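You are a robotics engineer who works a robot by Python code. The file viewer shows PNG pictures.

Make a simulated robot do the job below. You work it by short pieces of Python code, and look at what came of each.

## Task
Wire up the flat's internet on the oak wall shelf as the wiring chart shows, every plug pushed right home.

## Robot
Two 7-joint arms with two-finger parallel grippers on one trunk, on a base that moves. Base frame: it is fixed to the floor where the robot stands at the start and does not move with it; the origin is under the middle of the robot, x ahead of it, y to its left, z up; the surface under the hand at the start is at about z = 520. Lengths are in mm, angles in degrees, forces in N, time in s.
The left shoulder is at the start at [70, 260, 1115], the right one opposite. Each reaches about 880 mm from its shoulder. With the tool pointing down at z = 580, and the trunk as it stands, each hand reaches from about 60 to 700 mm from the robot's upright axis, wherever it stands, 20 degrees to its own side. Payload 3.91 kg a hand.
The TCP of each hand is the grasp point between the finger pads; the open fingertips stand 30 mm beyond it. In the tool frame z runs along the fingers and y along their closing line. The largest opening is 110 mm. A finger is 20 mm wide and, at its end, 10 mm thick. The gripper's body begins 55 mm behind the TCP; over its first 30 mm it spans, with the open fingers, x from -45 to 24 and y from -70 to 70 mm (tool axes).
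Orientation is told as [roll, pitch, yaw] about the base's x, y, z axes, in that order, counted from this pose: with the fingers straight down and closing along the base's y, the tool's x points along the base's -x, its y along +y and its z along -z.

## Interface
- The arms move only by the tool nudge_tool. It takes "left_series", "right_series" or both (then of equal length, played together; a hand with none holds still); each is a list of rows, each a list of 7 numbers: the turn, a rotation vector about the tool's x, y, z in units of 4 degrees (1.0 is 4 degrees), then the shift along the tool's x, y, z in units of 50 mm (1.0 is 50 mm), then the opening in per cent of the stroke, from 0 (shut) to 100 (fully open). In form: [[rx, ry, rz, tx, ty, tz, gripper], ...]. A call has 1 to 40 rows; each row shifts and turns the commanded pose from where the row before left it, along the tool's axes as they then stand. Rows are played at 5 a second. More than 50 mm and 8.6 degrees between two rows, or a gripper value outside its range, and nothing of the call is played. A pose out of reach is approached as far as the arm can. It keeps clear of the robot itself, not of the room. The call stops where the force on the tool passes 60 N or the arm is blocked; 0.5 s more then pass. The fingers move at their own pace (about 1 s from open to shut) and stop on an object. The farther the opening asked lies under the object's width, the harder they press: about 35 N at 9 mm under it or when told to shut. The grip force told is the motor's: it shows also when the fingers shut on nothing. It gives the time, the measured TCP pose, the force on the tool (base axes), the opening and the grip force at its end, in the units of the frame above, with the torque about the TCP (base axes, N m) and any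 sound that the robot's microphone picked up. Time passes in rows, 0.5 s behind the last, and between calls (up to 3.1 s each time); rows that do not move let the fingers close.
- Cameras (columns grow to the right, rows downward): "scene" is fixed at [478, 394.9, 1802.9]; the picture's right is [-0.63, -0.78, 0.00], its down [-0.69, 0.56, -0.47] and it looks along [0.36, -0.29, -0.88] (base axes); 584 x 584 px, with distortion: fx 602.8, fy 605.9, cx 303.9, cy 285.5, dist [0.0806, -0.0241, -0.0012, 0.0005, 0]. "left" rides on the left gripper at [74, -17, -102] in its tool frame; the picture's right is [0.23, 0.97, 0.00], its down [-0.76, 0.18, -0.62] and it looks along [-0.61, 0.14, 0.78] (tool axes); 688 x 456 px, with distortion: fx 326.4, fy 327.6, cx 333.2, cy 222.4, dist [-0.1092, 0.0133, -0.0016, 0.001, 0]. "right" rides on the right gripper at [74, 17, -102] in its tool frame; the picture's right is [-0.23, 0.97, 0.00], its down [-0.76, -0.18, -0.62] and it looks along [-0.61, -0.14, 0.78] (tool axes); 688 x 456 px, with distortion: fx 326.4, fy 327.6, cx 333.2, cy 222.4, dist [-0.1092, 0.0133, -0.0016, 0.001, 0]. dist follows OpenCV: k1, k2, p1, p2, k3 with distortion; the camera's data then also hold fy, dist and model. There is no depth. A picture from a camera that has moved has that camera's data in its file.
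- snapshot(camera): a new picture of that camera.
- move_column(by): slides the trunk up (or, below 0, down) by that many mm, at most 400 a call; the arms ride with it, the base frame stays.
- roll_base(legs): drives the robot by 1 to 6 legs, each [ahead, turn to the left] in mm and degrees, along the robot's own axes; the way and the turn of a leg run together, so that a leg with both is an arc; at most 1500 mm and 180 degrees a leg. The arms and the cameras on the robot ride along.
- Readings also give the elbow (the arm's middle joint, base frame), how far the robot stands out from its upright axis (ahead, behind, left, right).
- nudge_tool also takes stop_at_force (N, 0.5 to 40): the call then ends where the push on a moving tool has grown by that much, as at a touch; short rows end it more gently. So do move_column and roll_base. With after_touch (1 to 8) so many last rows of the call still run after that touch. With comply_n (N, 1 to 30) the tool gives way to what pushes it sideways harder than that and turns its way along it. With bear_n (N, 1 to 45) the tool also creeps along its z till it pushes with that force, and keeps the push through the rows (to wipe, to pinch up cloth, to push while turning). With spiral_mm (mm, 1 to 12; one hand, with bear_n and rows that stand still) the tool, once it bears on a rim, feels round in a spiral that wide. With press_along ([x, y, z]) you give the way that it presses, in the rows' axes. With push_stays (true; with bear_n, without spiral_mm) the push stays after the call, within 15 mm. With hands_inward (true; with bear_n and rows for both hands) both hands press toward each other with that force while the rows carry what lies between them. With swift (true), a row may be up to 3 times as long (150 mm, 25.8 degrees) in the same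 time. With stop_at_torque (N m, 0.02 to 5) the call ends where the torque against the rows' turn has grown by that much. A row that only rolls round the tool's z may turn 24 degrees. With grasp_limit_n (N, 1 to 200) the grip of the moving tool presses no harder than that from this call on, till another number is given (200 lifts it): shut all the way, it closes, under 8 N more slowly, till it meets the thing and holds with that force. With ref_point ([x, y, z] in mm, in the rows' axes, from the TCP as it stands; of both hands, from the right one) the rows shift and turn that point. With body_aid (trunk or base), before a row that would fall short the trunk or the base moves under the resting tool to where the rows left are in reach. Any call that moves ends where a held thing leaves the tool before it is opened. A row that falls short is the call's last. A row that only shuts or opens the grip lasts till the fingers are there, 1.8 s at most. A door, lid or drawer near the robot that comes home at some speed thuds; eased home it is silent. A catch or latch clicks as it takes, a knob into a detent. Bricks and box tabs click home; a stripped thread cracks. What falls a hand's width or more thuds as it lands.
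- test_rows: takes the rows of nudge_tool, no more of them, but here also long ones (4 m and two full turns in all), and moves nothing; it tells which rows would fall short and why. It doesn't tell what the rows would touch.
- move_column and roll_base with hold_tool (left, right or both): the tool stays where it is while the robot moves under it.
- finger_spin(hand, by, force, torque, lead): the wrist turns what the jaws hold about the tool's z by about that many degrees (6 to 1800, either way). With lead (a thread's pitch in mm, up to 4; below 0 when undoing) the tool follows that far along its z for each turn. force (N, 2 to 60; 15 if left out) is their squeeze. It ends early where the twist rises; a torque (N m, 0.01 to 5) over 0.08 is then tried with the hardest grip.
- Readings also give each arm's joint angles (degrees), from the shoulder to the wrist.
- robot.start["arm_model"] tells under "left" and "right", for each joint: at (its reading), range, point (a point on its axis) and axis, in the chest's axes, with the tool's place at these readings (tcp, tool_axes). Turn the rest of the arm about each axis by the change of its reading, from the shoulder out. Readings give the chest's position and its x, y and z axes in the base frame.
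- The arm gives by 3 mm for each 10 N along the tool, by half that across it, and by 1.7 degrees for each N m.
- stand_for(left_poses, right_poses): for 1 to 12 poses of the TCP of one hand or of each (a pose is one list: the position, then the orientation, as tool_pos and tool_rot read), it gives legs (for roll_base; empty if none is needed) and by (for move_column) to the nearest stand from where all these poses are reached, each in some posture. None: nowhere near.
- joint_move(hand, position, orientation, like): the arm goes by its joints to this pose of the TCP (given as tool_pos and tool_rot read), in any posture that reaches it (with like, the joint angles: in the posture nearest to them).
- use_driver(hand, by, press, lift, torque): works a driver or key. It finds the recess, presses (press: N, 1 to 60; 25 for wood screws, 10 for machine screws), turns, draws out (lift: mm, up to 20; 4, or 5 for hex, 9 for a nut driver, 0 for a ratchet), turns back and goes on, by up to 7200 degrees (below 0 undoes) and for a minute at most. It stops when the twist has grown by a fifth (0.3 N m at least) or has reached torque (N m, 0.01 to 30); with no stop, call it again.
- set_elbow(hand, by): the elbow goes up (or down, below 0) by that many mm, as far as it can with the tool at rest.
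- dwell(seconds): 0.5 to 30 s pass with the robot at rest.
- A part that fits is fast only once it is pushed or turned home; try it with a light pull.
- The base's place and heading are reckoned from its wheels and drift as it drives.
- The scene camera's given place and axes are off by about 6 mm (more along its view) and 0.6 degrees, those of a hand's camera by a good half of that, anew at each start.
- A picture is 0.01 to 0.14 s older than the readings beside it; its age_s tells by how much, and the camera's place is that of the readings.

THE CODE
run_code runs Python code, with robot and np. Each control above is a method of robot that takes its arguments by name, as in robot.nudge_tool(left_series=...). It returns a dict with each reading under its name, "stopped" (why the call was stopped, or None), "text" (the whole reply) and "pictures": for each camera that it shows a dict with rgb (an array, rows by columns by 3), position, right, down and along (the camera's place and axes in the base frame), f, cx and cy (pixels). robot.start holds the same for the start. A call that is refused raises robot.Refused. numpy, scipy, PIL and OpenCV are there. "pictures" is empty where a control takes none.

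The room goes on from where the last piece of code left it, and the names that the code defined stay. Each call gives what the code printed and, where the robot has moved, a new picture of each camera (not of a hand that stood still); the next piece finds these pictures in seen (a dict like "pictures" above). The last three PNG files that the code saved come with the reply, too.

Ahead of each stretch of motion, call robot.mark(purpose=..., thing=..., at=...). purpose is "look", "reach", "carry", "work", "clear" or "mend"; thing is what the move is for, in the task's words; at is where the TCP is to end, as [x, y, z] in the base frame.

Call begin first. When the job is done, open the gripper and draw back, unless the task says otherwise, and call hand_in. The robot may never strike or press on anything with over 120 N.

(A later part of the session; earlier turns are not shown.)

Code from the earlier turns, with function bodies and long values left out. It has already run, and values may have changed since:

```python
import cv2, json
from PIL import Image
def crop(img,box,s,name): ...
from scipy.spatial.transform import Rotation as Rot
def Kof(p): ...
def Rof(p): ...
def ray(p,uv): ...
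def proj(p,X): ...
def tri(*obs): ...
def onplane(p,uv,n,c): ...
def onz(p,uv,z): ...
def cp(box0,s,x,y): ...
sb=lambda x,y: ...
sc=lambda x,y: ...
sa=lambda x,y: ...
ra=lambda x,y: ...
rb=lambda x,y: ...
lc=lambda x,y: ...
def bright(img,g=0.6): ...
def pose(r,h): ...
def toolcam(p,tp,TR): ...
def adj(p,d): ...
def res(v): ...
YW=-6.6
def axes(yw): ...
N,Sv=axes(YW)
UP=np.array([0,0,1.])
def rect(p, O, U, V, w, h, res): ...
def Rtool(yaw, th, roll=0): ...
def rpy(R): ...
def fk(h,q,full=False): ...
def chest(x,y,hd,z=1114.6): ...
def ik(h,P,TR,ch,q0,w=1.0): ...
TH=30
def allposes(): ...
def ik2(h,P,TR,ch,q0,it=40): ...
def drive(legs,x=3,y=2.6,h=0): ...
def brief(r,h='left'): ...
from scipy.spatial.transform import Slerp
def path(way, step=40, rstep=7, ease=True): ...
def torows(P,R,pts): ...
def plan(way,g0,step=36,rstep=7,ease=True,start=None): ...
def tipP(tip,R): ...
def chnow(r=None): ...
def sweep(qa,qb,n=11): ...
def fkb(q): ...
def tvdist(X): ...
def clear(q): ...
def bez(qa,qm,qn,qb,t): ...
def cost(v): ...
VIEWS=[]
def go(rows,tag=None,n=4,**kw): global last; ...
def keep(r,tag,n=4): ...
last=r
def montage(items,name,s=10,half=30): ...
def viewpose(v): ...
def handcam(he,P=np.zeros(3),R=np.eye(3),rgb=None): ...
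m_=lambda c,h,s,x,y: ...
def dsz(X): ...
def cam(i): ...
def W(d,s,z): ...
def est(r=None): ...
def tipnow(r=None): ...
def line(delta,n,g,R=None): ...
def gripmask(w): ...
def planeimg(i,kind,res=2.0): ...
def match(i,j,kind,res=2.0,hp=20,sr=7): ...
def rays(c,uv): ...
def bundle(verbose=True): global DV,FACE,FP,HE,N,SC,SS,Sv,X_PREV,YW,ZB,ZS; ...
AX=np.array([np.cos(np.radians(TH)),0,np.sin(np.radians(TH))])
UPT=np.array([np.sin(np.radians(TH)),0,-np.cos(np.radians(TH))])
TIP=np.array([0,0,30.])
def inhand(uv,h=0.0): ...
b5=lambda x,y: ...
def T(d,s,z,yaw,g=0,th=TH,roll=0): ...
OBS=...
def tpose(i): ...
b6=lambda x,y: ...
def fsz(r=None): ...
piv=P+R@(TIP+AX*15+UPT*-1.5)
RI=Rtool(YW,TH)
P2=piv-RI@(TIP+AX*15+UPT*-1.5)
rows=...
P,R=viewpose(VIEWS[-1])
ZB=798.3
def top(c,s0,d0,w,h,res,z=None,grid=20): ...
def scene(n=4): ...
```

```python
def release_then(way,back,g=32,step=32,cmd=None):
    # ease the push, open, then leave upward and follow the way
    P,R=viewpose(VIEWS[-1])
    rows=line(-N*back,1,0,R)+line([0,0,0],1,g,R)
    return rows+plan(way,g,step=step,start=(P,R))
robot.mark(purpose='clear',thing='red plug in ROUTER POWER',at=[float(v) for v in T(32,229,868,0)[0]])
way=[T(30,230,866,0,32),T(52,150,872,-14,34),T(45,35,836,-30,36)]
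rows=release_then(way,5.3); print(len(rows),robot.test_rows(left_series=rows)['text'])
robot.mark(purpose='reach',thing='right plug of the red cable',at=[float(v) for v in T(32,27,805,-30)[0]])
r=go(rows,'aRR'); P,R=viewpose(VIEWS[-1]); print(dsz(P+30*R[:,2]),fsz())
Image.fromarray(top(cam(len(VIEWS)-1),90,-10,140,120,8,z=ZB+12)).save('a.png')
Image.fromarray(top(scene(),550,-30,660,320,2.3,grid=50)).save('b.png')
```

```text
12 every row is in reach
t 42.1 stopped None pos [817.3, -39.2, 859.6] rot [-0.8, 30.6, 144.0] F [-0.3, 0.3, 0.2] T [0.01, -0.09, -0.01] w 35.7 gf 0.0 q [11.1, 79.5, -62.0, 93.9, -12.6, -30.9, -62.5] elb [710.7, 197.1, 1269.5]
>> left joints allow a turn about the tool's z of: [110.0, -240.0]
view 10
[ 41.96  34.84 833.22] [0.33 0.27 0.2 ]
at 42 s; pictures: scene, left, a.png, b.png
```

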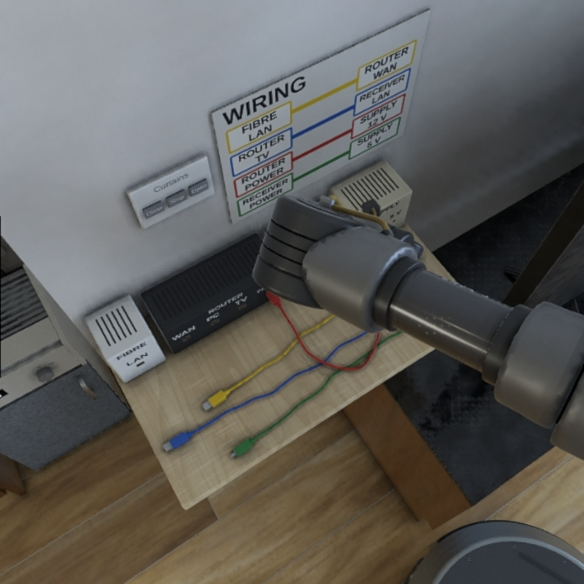

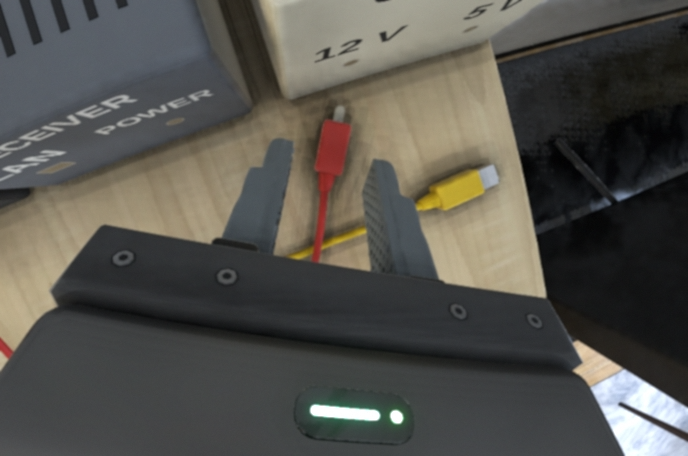

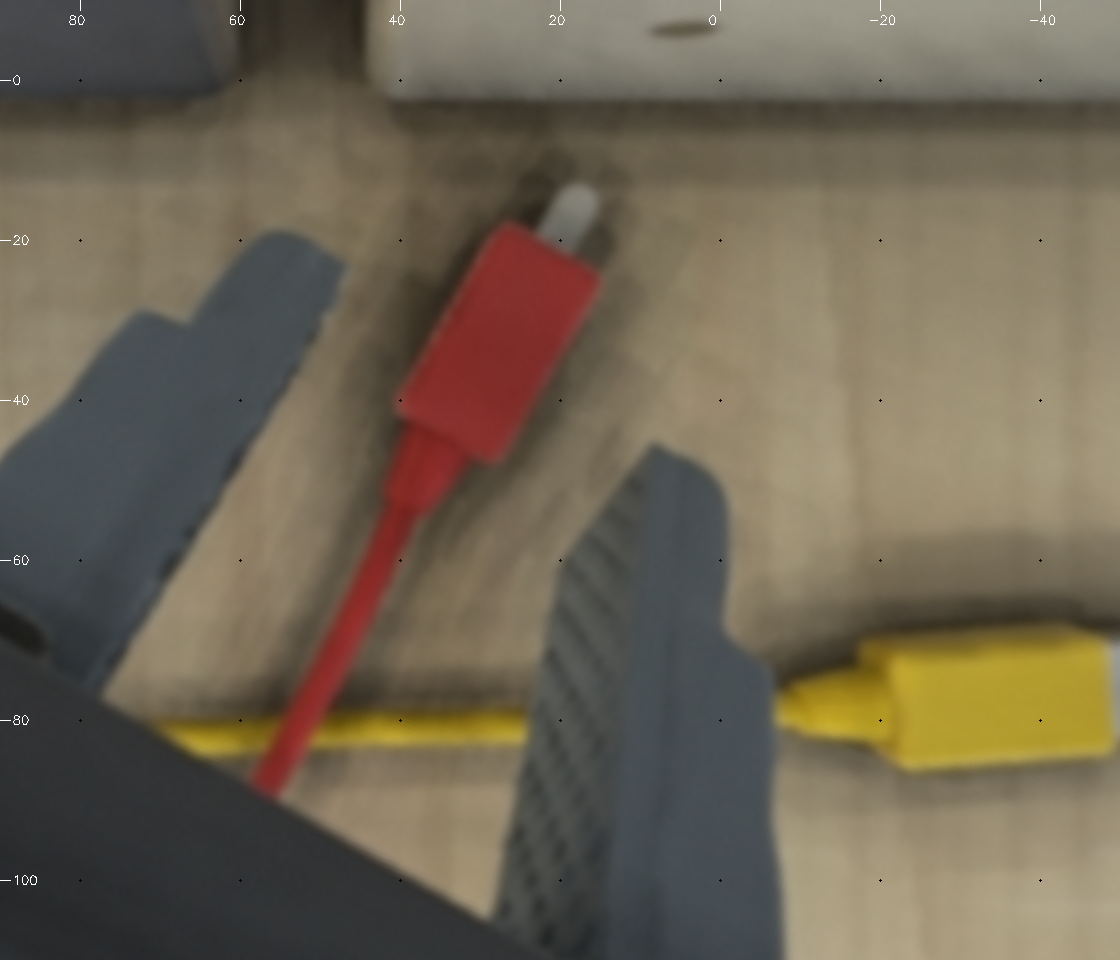

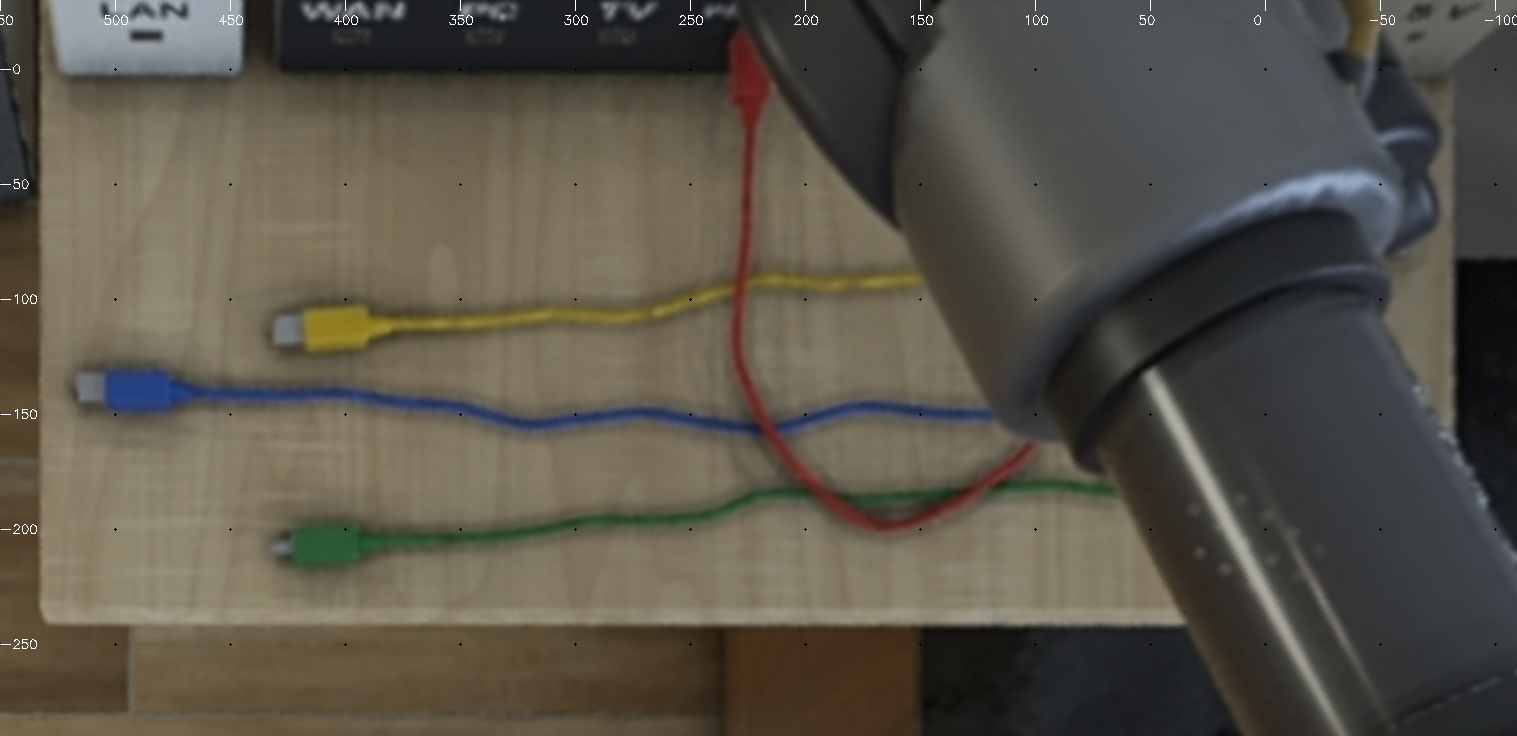

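```python
def blob(i,k,show=None):
    # middle of the socket's mark in view i, found in the picture laid onto the fronts
    c=cam(i); res=5; O=W(0,SS[k]+15,ZS+13); im=rect(c,O,-Sv,-UP,30,26,res).astype(np.float32)
    bg=np.median(np.r_[im[:,:12].reshape(-1,3),im[:,-12:].reshape(-1,3)],0); df=cv2.GaussianBlur(np.linalg.norm(im-bg,axis=2),(0,0),2)
    df[:12]=0; m=(df>0.45*df[25:-25,30:-30].max()).astype(np.uint8); m=cv2.morphologyEx(m,cv2.MORPH_CLOSE,np.ones((9,9),np.uint8))
    cs_,_=cv2.findContours(m,cv2.RETR_EXTERNAL,cv2.CHAIN_APPROX_NONE); M=min([cv2.moments(cv2.convexHull(q)) for q in cs_ if cv2.contourArea(q)>200],key=lambda M:np.hypot(M['m10']/M['m00']-75,M['m01']/M['m00']-65))
    x,y=M['m10']/M['m00'],M['m01']/M['m00']; X=O-Sv*x/res-UP*y/res; print(i,k,dsz(X)[1:]-[SS[k],ZS],'area',round(M['m00']/25))
    return tuple(proj(c,X)[0])
for k in('v12','v5','pow','lan'): OBS.append((10,k,blob(10,k),.5))
for j in (1,6):
    for k in 'PF': match(j,10,k)
bundle(1); print(DV[10])
c=cam(10); Image.fromarray(top(c,60,0,70,70,14,z=ZB+12,grid=10)).save('a.png')
P,R=tpose(10); print(dsz(P+30*R[:,2]))
```

```text
10 v12 [-0.82 -3.39] area 36
10 v5 [-2.29 -3.61] area 39
10 pow [ 1.6  -2.79] area 59
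10 lan [ 1.89 -2.4 ] area 198
1 10 F 13 [-1.01  1.84]
6 10 P 12 [-1.53 -0.04]
6 10 F 1 [-1.58  1.74]
cost 121.68477057751835 n 286
he [-0.1   1.56 -2.97 -0.06 -0.23 -0.07] [0.24 0.21 0.53 0.06 0.07 0.07]
yw,face,zs,zb,hw,tz [ -5.69 871.88 838.   798.14   9.69  29.86] [0.06 0.43 0.74 0.78 0.11 0.45]
{'fib': 485.8, 'wan': 399.3, 'pc': 343.6, 'tv': 287.8, 'rpow': 231.7, 'lan': 153.7, 'pow': 93.8, 'v12': 11.7, 'v5': -48.5}
[ 0.09 -0.23  0.72 -0.03  0.06  0.09]
[ 41.54  35.03 833.94]
at 42 s; pictures: a.png
```

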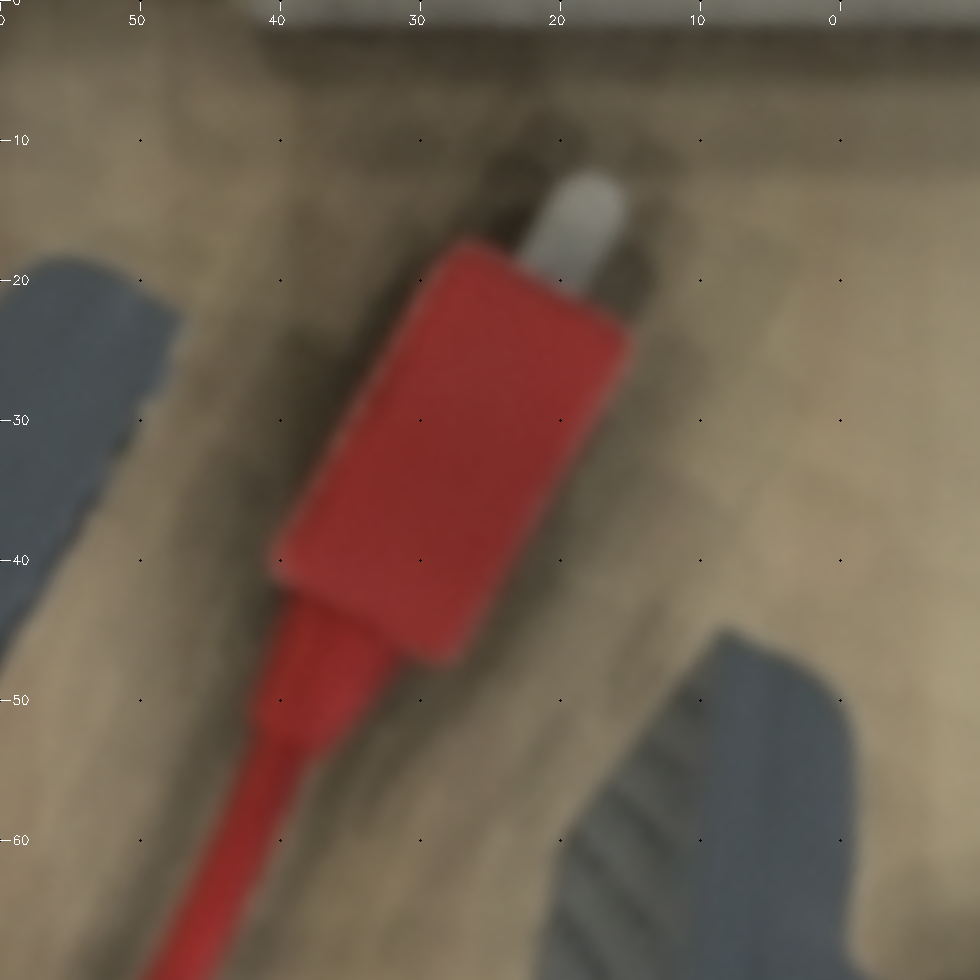

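```python
ZG=806.0
def grasp(d,s,yaw,g,tag,i=None,z=None,via=None,th=TH):
    i=len(VIEWS)-1 if i is None else i
    way=(via or [])+[T(d,s,ZG if z is None else z,yaw,g,th)]
    rows=plan(way,last['left_gripper_width'],step=14,rstep=5,start=tpose(i))+line([0,0,0],1,0)
    r=go(rows,tag); P,R=viewpose(VIEWS[-1]); print(dsz(P+30*R[:,2]),fsz(),'axis',R@AX)
    crop(bright(VIEWS[-1]['pic']['rgb'],0.8),(250,80,420,280),6,'a.png')
grasp(32.3,27.6,-29.5,32,'hRR')
```

```text
t 44.0 stopped None pos [825.3, -46.6, 831.3] rot [0.4, 29.9, 145.1] F [-0.7, 0.4, 0.1] T [0.03, 0.0, 0.02] w 13.7 gf 35.0 q [11.9, 75.1, -61.8, 86.9, -12.5, -27.4, -64.3] elb [705.1, 191.7, 1244.6]
>> left joints allow a turn about the tool's z of: [110.0, -360.0]
view 11
[ 32.35  28.48 804.63] [0.74 0.33 0.1 ] axis [ 0.82 -0.57 -0.  ]
at 44 s; pictures: scene, left, a.png
```

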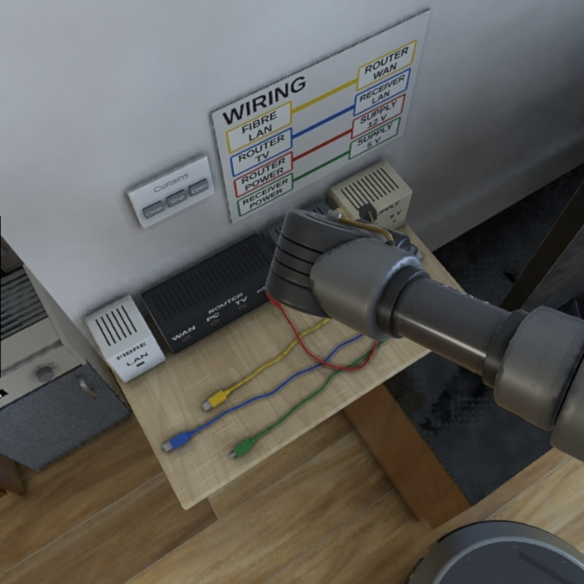

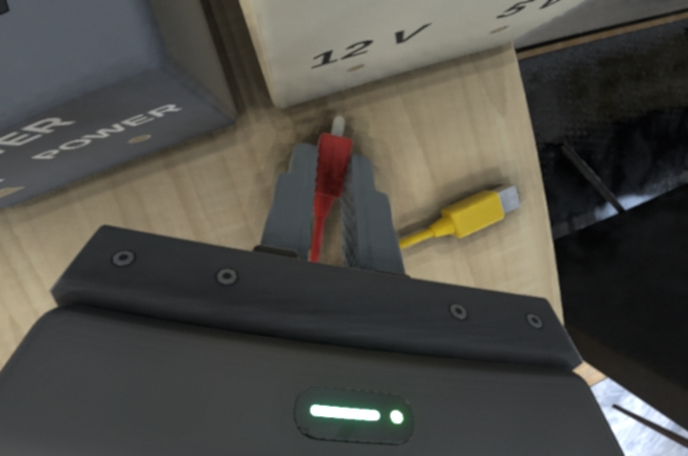

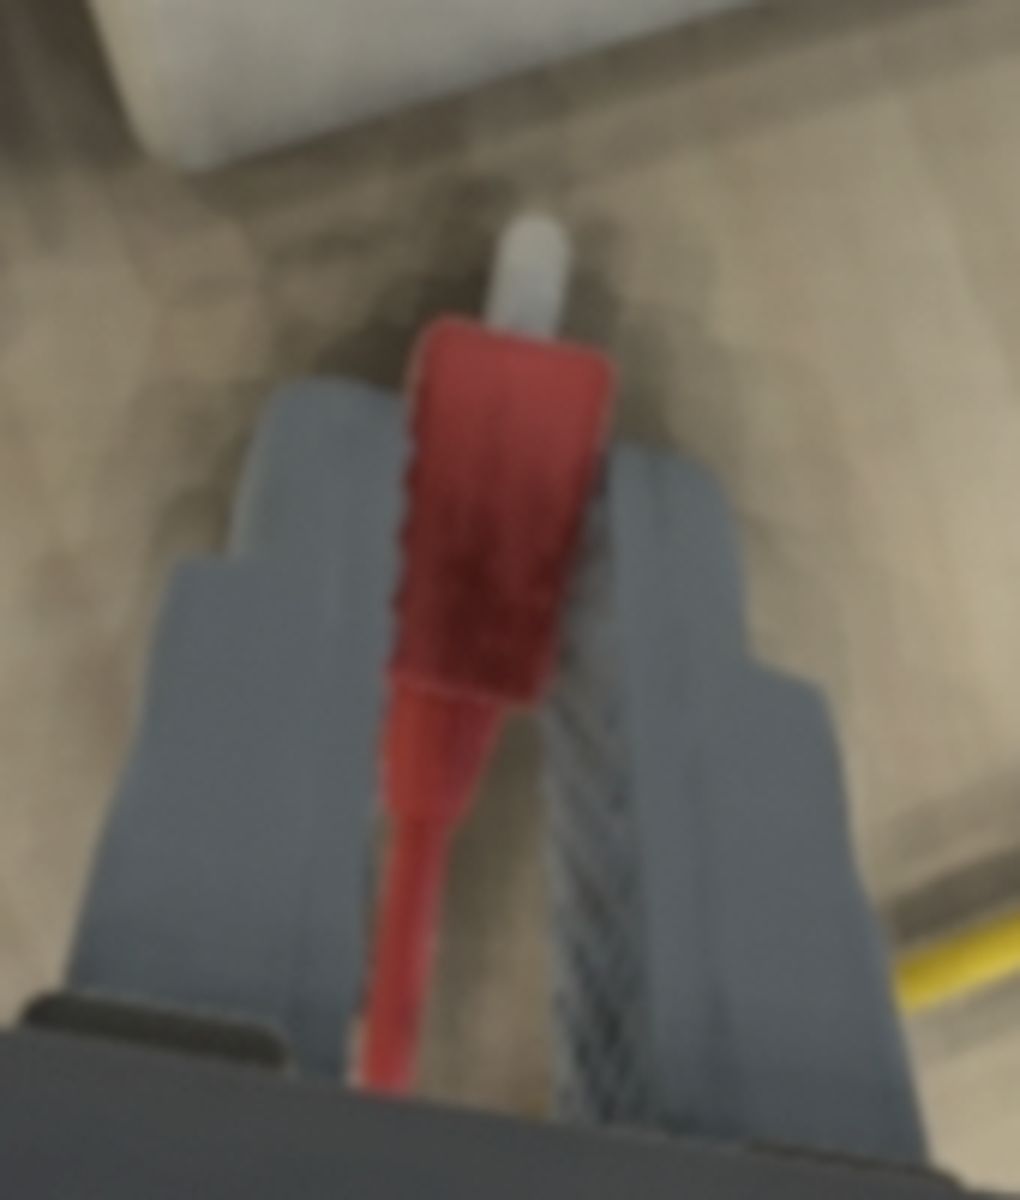

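```python
def noseof(x,y,h=-1.5): return inhand(b5(x,y),h)
print('nose',noseof(537,213),'front',inhand(b5(520,333),4.5))
for k in 'PF': match(10,11,k)
bundle(1); P,R=tpose(11); z0=(P+30*R[:,2])[2]; print(dsz(P+30*R[:,2]))
LIFT=33.7
way=[T(34,24,z0+20,-20),T(34.5,SS['v12'],z0+LIFT,0)]
rows=plan(way,0,step=16,rstep=6,start=tpose(11))
robot.mark(purpose='carry',thing='red plug to SUPPLY 12 V',at=[float(v) for v in way[-1][0]])
r=go(rows,'p12'); P,R=viewpose(VIEWS[-1]); print(dsz(P+30*R[:,2]))
crop(bright(VIEWS[-1]['pic']['rgb'],0.8),(250,30,420,230),6,'a.png')
```

```text
nose [24.72 -0.18] front [14.73 -0.25]
10 11 P 14 [-0.79 -0.03]
10 11 F 19 [-0.15  0.19]
cost 247.97816796620506 n 352
he [-0.13  1.72 -2.99 -0.02 -0.21 -0.05] [0.23 0.2  0.53 0.05 0.06 0.06]
yw,face,zs,zb,hw,tz [ -5.71 871.93 837.57 797.74   9.69  29.89] [0.06 0.38 0.71 0.75 0.11 0.44]
{'fib': 486.3, 'wan': 399.8, 'pc': 344.0, 'tv': 288.1, 'rpow': 232.0, 'lan': 154.0, 'pow': 94.0, 'v12': 11.9, 'v5': -48.2}
[ 32.62  28.85 805.63]
t 45.8 stopped None pos [819.3, -71.5, 864.7] rot [-0.1, 30.2, 174.1] F [0.3, 0.2, -0.4] T [0.04, 0.0, -0.05] w 13.7 gf 35.2 q [19.9, 69.9, -52.3, 90.2, -44.8, -47.0, -27.2] elb [707.1, 157.6, 1227.1]
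>> left joints allow a turn about the tool's z of: [150.0, -360.0]
view 12
[ 34.43  10.79 839.06]
at 46 s; pictures: scene, left, a.png
```

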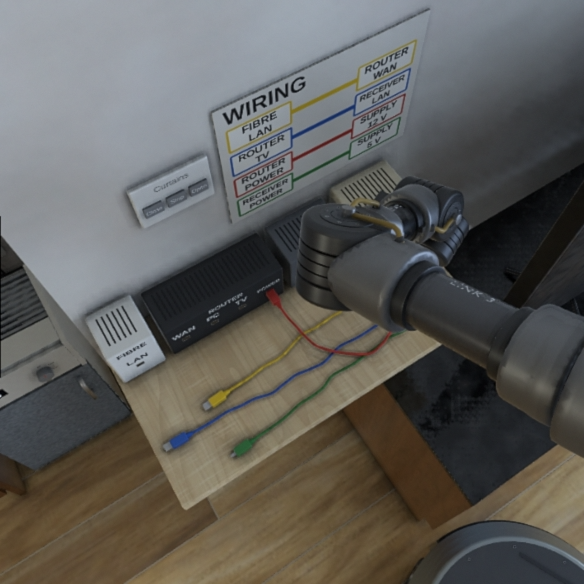

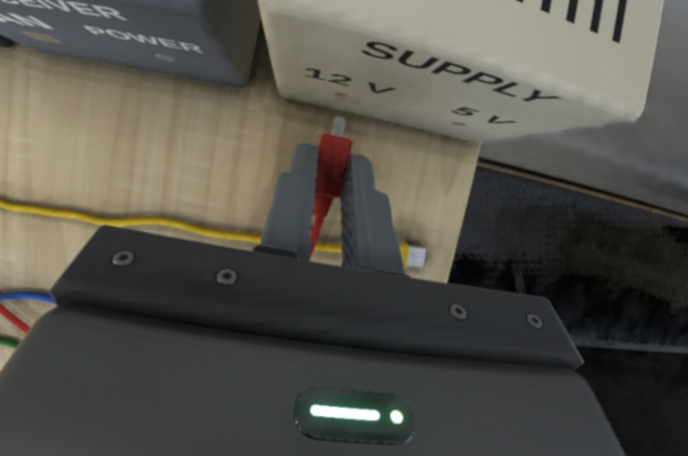

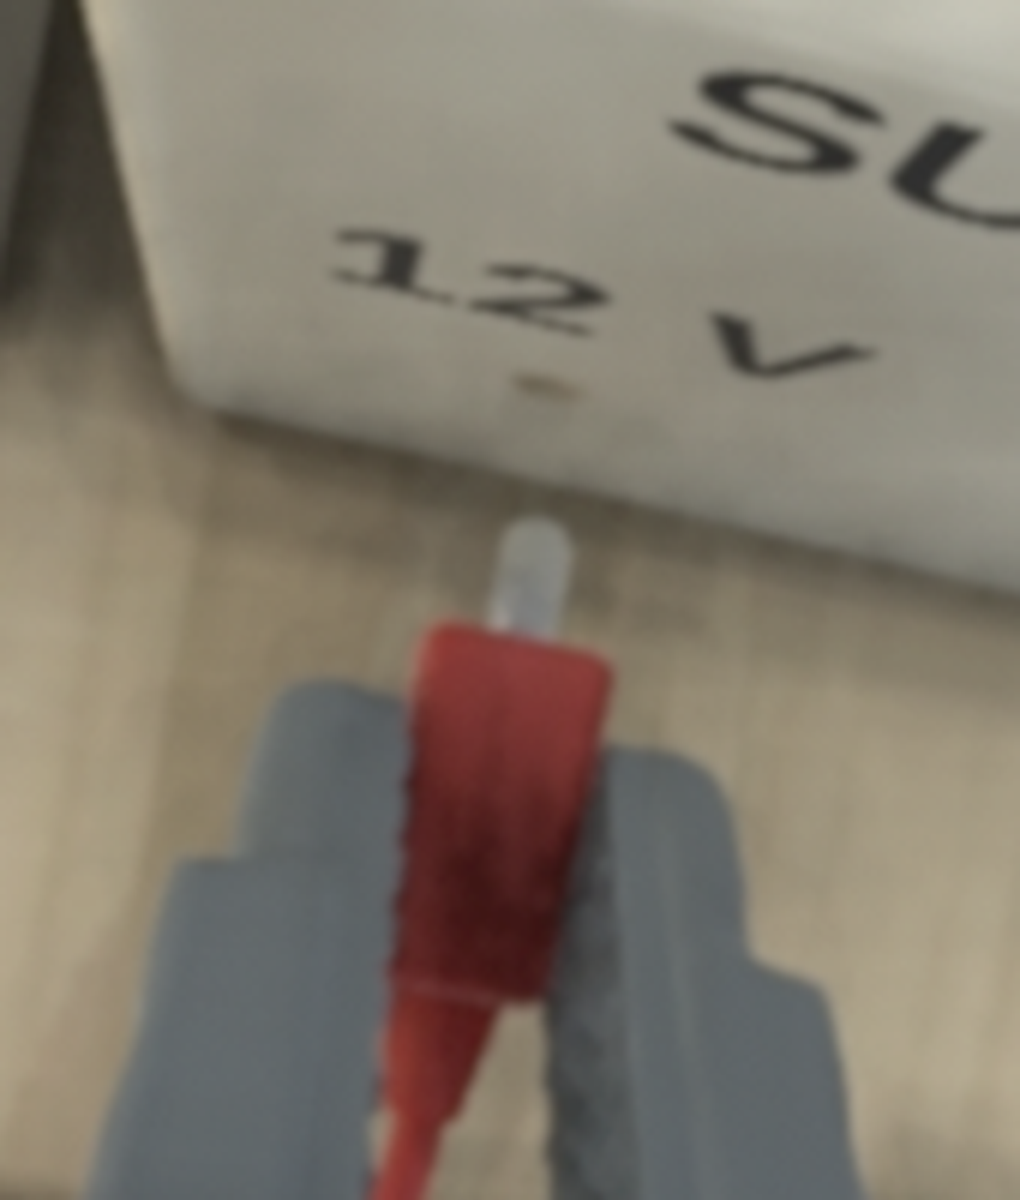

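```python
def insert(sock_uv,nose_uv,nose_len,tag,what,dz=0.0,extra=7.5,limit=22,h=-1.3):
    sk=inhand(sock_uv,h); no=inhand(nose_uv,h); R=viewpose(VIEWS[-1])[1]
    gap=sk[0]-no[0]; print('socket',sk,'nose',no,'gap',gap)
    side=R@np.array([0,sk[1]-no[1],0])+(R@AX)*gap; ds=side@Sv; print('ds',ds)
    P=viewpose(VIEWS[-1])[0]
    robot.mark(purpose='work',thing=what,at=[float(v) for v in P+N*(gap+nose_len)+Sv*ds+UP*dz])
    n=int(np.ceil((4+nose_len+extra)/2))
    rows=line(N*(gap-4)*0.6+Sv*ds+UP*dz,1,0,R)+line(N*(gap-4)*0.4,1,0,R)+line(N*(4+nose_len+extra),n,0,R)
    r=go(rows,tag,stop_at_force=limit); P2,R2=viewpose(VIEWS[-1]); print('tip',dsz(P2+30*R2[:,2]),'moved',(P2+30*R2[:,2]-P-30*R[:,2])@N,'of',gap+nose_len,'F',fsz())
    crop(bright(VIEWS[-1]['pic']['rgb'],0.8),(250,50,420,230),6,'a.png')
insert(b6(546,388),b6(538,515),10,'i12','push the red plug into SUPPLY 12 V',dz=0.3)
```

```text
socket [34.13 -1.4 ] nose [24.57 -0.07] gap 9.563996040548258
ds 1.3041825874502717
t 48.8 stopped None pos [839.4, -71.4, 865.7] rot [-0.2, 29.4, 173.9] F [-12.3, 2.0, -1.3] T [0.03, 0.29, 0.06] w 13.7 gf 34.9 q [21.1, 69.7, -52.0, 85.3, -43.8, -42.8, -31.3] elb [708.8, 151.8, 1224.4]
>> left joints allow a turn about the tool's z of: [150.0, -360.0]
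>> heard: snap
view 13
tip [ 14.33  12.34 839.53] moved 20.103586820953584 of 19.563996040548258 F [12.44  0.77 -1.3 ]
at 49 s; pictures: scene, left, a.png
```

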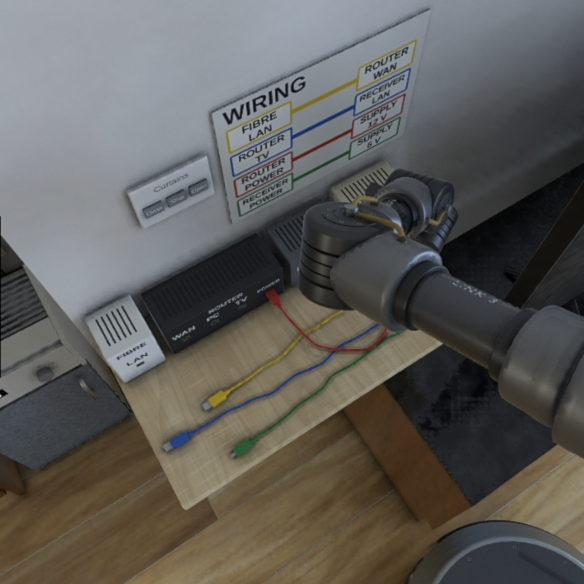

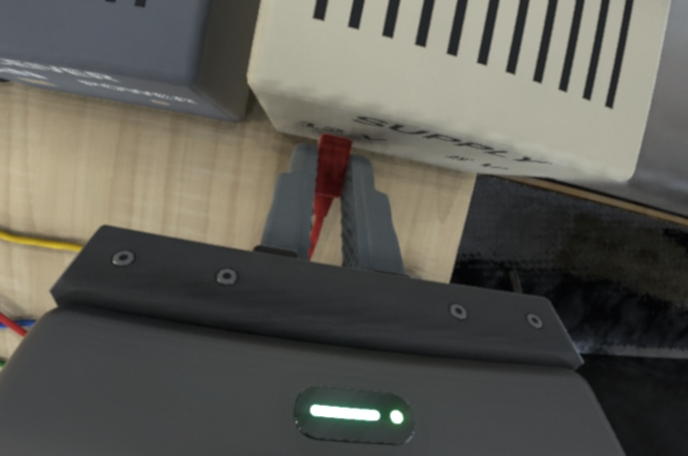

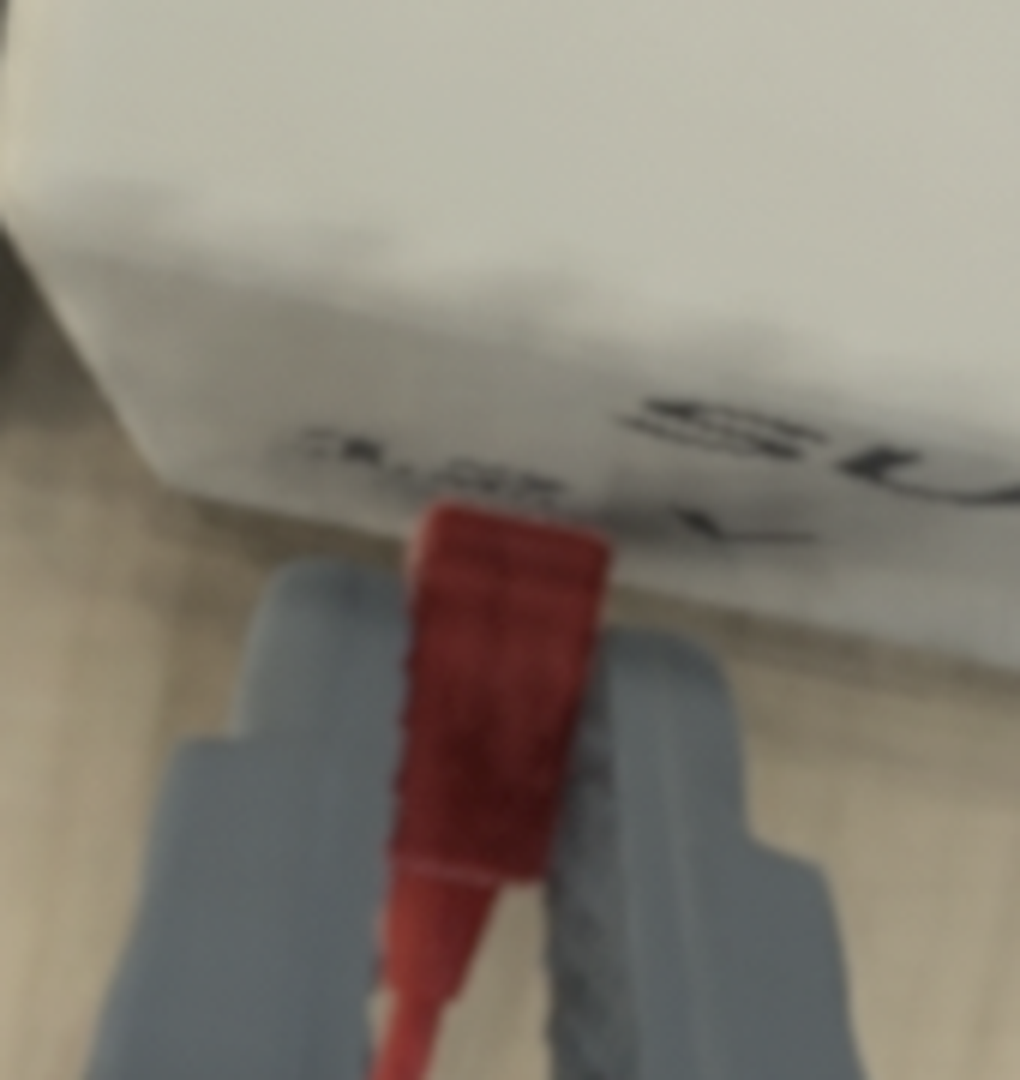

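```python
def release_then(way,back,g=30,step=32):
    # the commanded pose lies 'back' mm ahead of the measured one: ease that off, open, leave upward
    P,R=viewpose(VIEWS[-1]); Rc=viewpose(VIEWS[-2])[1]
    rows=line(-N*back,1,0,Rc)+line([0,0,0],1,g,Rc)
    return rows+plan(way,g,step=step,start=(P,Rc))
robot.mark(purpose='clear',thing='red plug in SUPPLY 12 V',at=[float(v) for v in T(30,12,866,0)[0]])
way=[T(30,12,866,-3,32),T(85,30,880,-45,34),T(150,50,862,-88,34)]
rows=release_then(way,7); print(len(rows),robot.test_rows(left_series=rows)['text'])
robot.mark(purpose='reach',thing='right plug of the blue cable',at=[float(v) for v in T(150,47,806,-90)[0]])
r=go(rows,'aBR'); P,R=viewpose(VIEWS[-1]); print(dsz(P+30*R[:,2]),fsz())
Image.fromarray(top(cam(len(VIEWS)-1),160,-10,250,260,4.5,z=ZB+12)).save('a.png')
Image.fromarray(top(scene(),550,-30,660,320,2.3,grid=50)).save('b.png')
```

```text
18 every row is in reach
t 53.1 stopped None pos [724.4, -8.2, 888.0] rot [-0.1, 29.8, 86.3] F [-0.1, 0.1, -0.2] T [0.02, 0.03, 0.0] w 33.8 gf 0.0 q [0.5, 90.0, -66.0, 102.1, 3.0, -0.3, -112.3] elb [714.5, 221.4, 1331.3]
>> left joints allow a turn about the tool's z of: [60.0, -280.0]
view 14
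[149.68  49.34 862.  ] [ 0.11  0.09 -0.2 ]
at 53 s; pictures: scene, left, a.png, b.png
```

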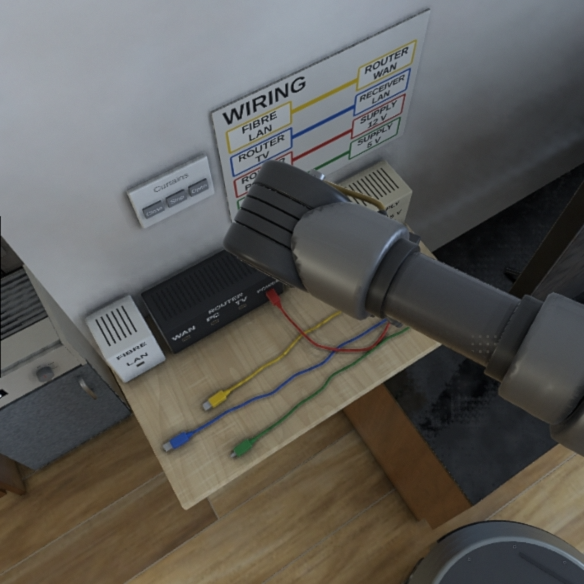

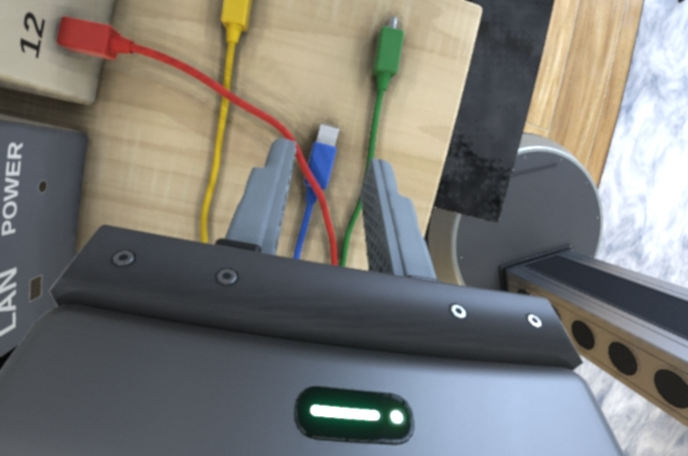

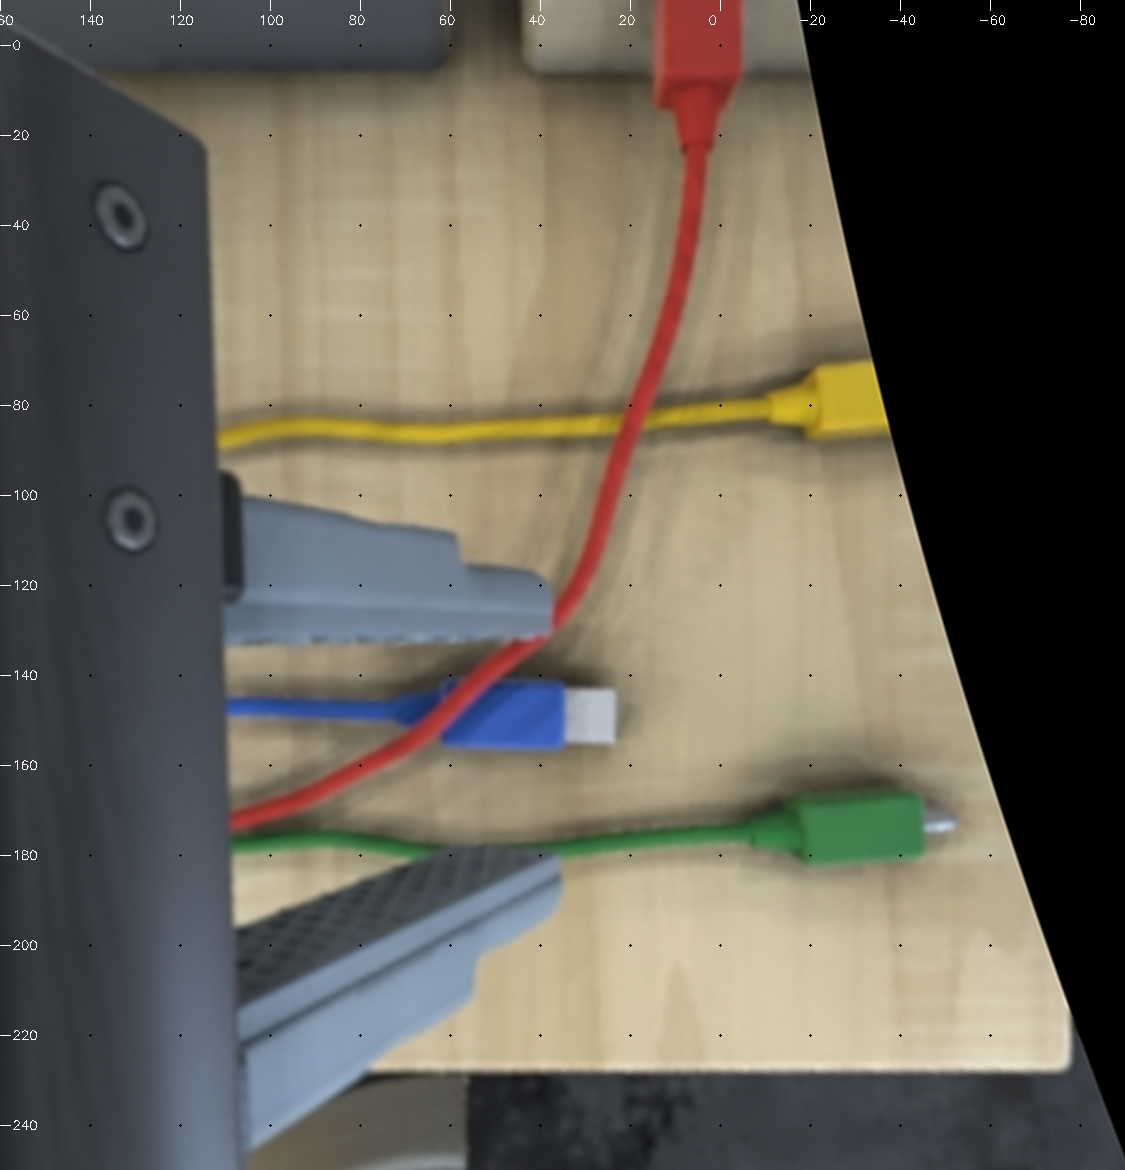

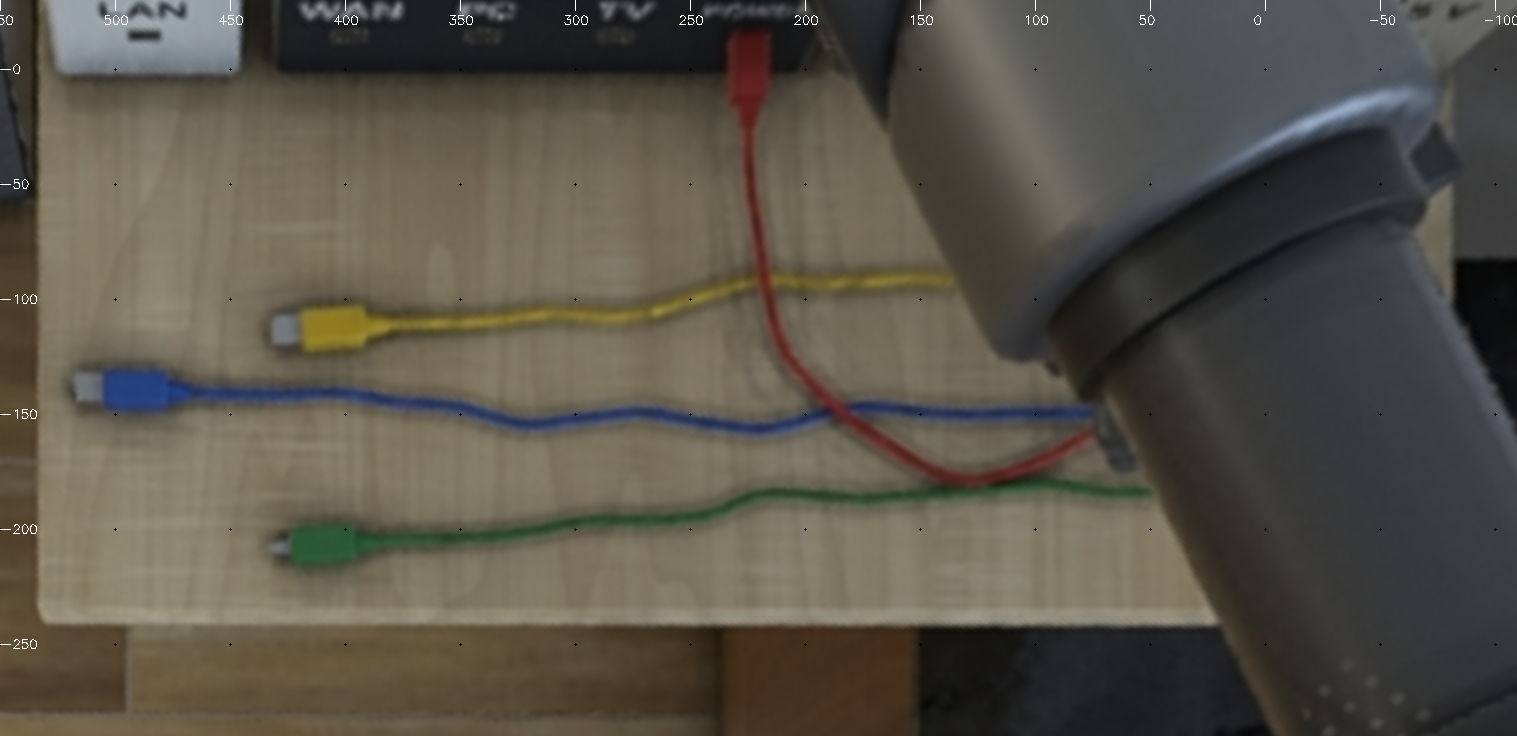

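```python
for k in('pow','lan'): OBS.append((14,k,blob(14,k),.5))
for j in (1,10):
    for k in 'PF': match(j,14,k)
bundle(1); print(DV[14])
Image.fromarray(top(cam(14),10,145,80,60,14,z=ZB+12,grid=10)).save('a.png')
crop(VIEWS[14]['pic']['rgb'],(10,0,160,90),8,'b.png')
```

```text
14 pow [-0.9  -0.85] area 21
14 lan [-0.93 -0.35] area 97
1 14 P 4 [ 0.62 -0.14]
1 14 F 5 [0.81 0.53]
10 14 F 5 [1.07 0.4 ]
cost 258.4341895728251 n 384
he [-0.25  1.89 -3.18  0.03 -0.16 -0.02] [0.22 0.19 0.53 0.05 0.06 0.06]
yw,face,zs,zb,hw,tz [ -5.72 871.85 837.54 797.7    9.68  29.76] [0.05 0.36 0.71 0.75 0.11 0.44]
{'fib': 486.4, 'wan': 399.9, 'pc': 344.2, 'tv': 288.2, 'rpow': 232.0, 'lan': 154.0, 'pow': 94.0, 'v12': 12.1, 'v5': -48.0}
[-0.12  0.52  0.39 -0.02 -0.04  0.05]
at 53 s; pictures: a.png, b.png
```

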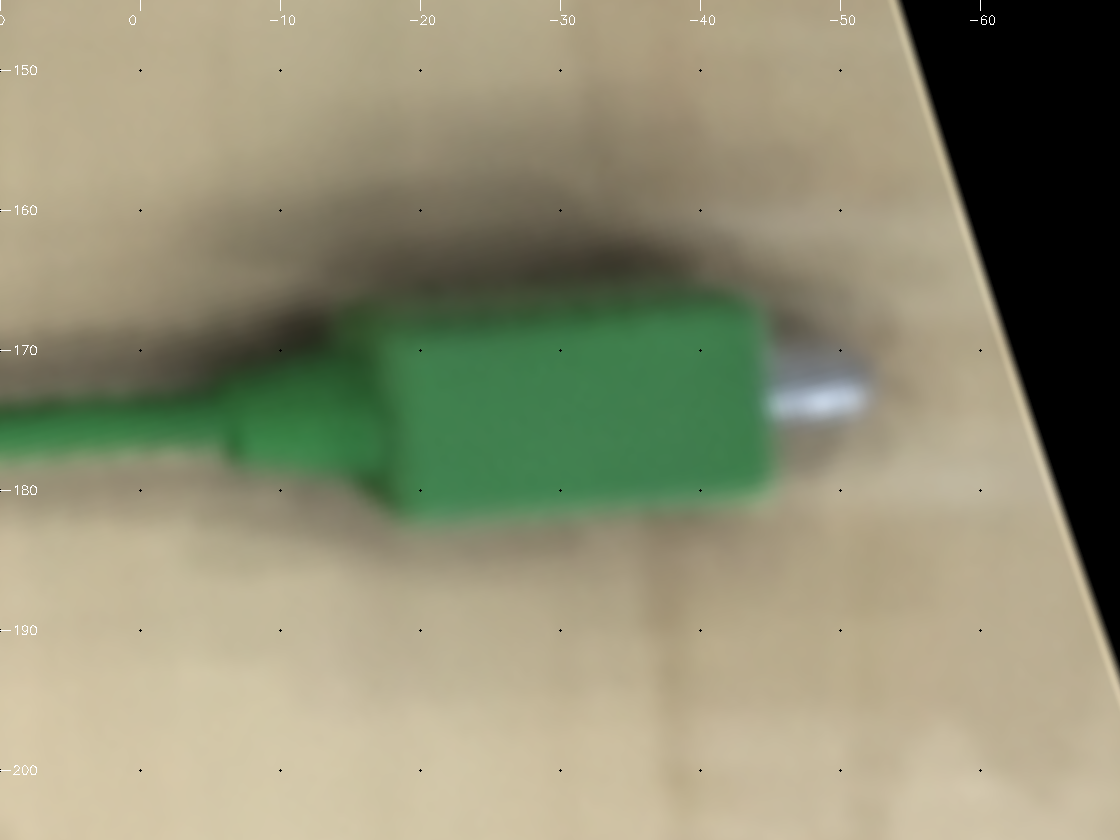

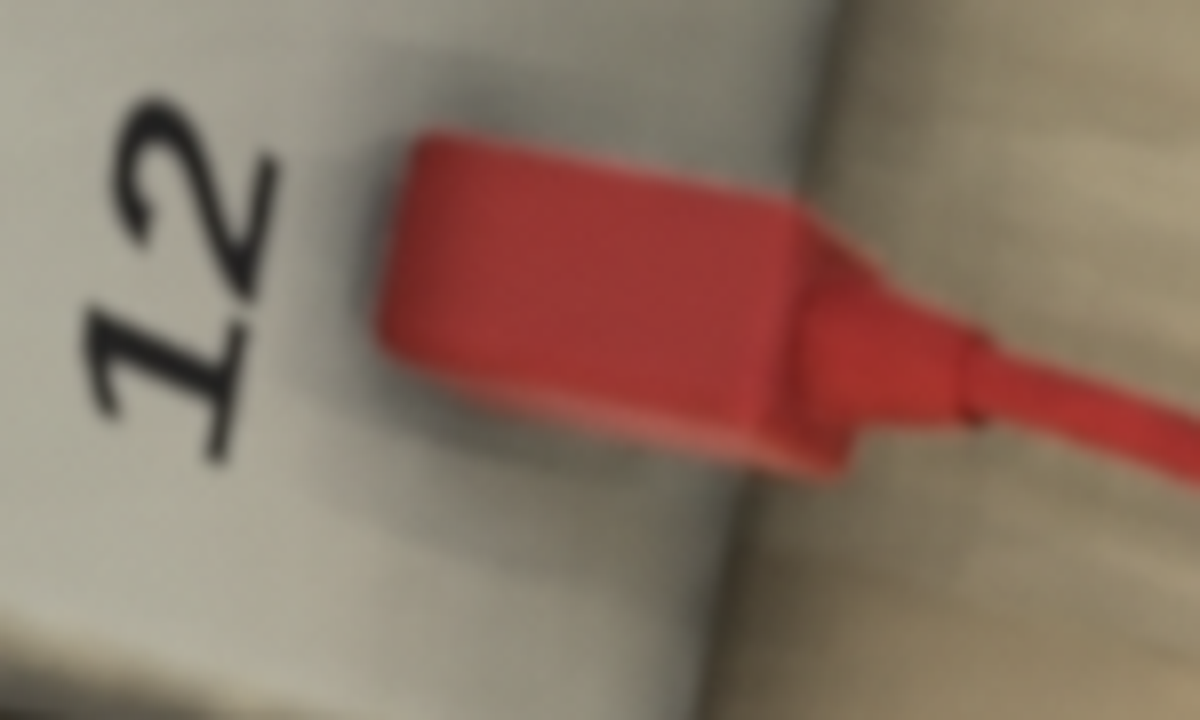

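```python
robot.mark(purpose='reach',thing='right plug of the green cable',at=[float(v) for v in T(174.2,-31.3,806,-85.5)[0]])
def grasp(d,s,yaw,g,tag,i=None,z=None,via=None,th=TH,step=14):
    i=len(VIEWS)-1 if i is None else i
    way=(via or [])+[T(d,s,ZG if z is None else z,yaw,g,th)]
    rows=plan(way,last['left_gripper_width'],step=step,rstep=5,start=tpose(i))+line([0,0,0],1,0)
    r=go(rows,tag); P,R=viewpose(VIEWS[-1]); print(dsz(P+30*R[:,2]),fsz(),'axis',R@AX)
    crop(bright(VIEWS[-1]['pic']['rgb'],0.8),(250,80,420,280),6,'a.png')
grasp(174.2,-31.3,-85.5,32,'hGR',via=[T(172,-20,836,-86,32)],step=22)
```

```text
t 55.7 stopped None pos [690.7, -85.9, 832.9] rot [0.4, 30.3, 89.1] F [-0.1, -0.4, -0.1] T [0.0, 0.07, -0.03] w 13.9 gf 34.8 q [7.5, 75.4, -61.1, 97.1, -8.6, -9.6, -113.1] elb [703.5, 198.3, 1244.2]
>> left joints allow a turn about the tool's z of: [60.0, -330.0]
view 15
[174.28 -31.55 806.59] [ 0.06 -0.41 -0.1 ] axis [-0.02 -1.    0.  ]
at 56 s; pictures: scene, left, a.png
```

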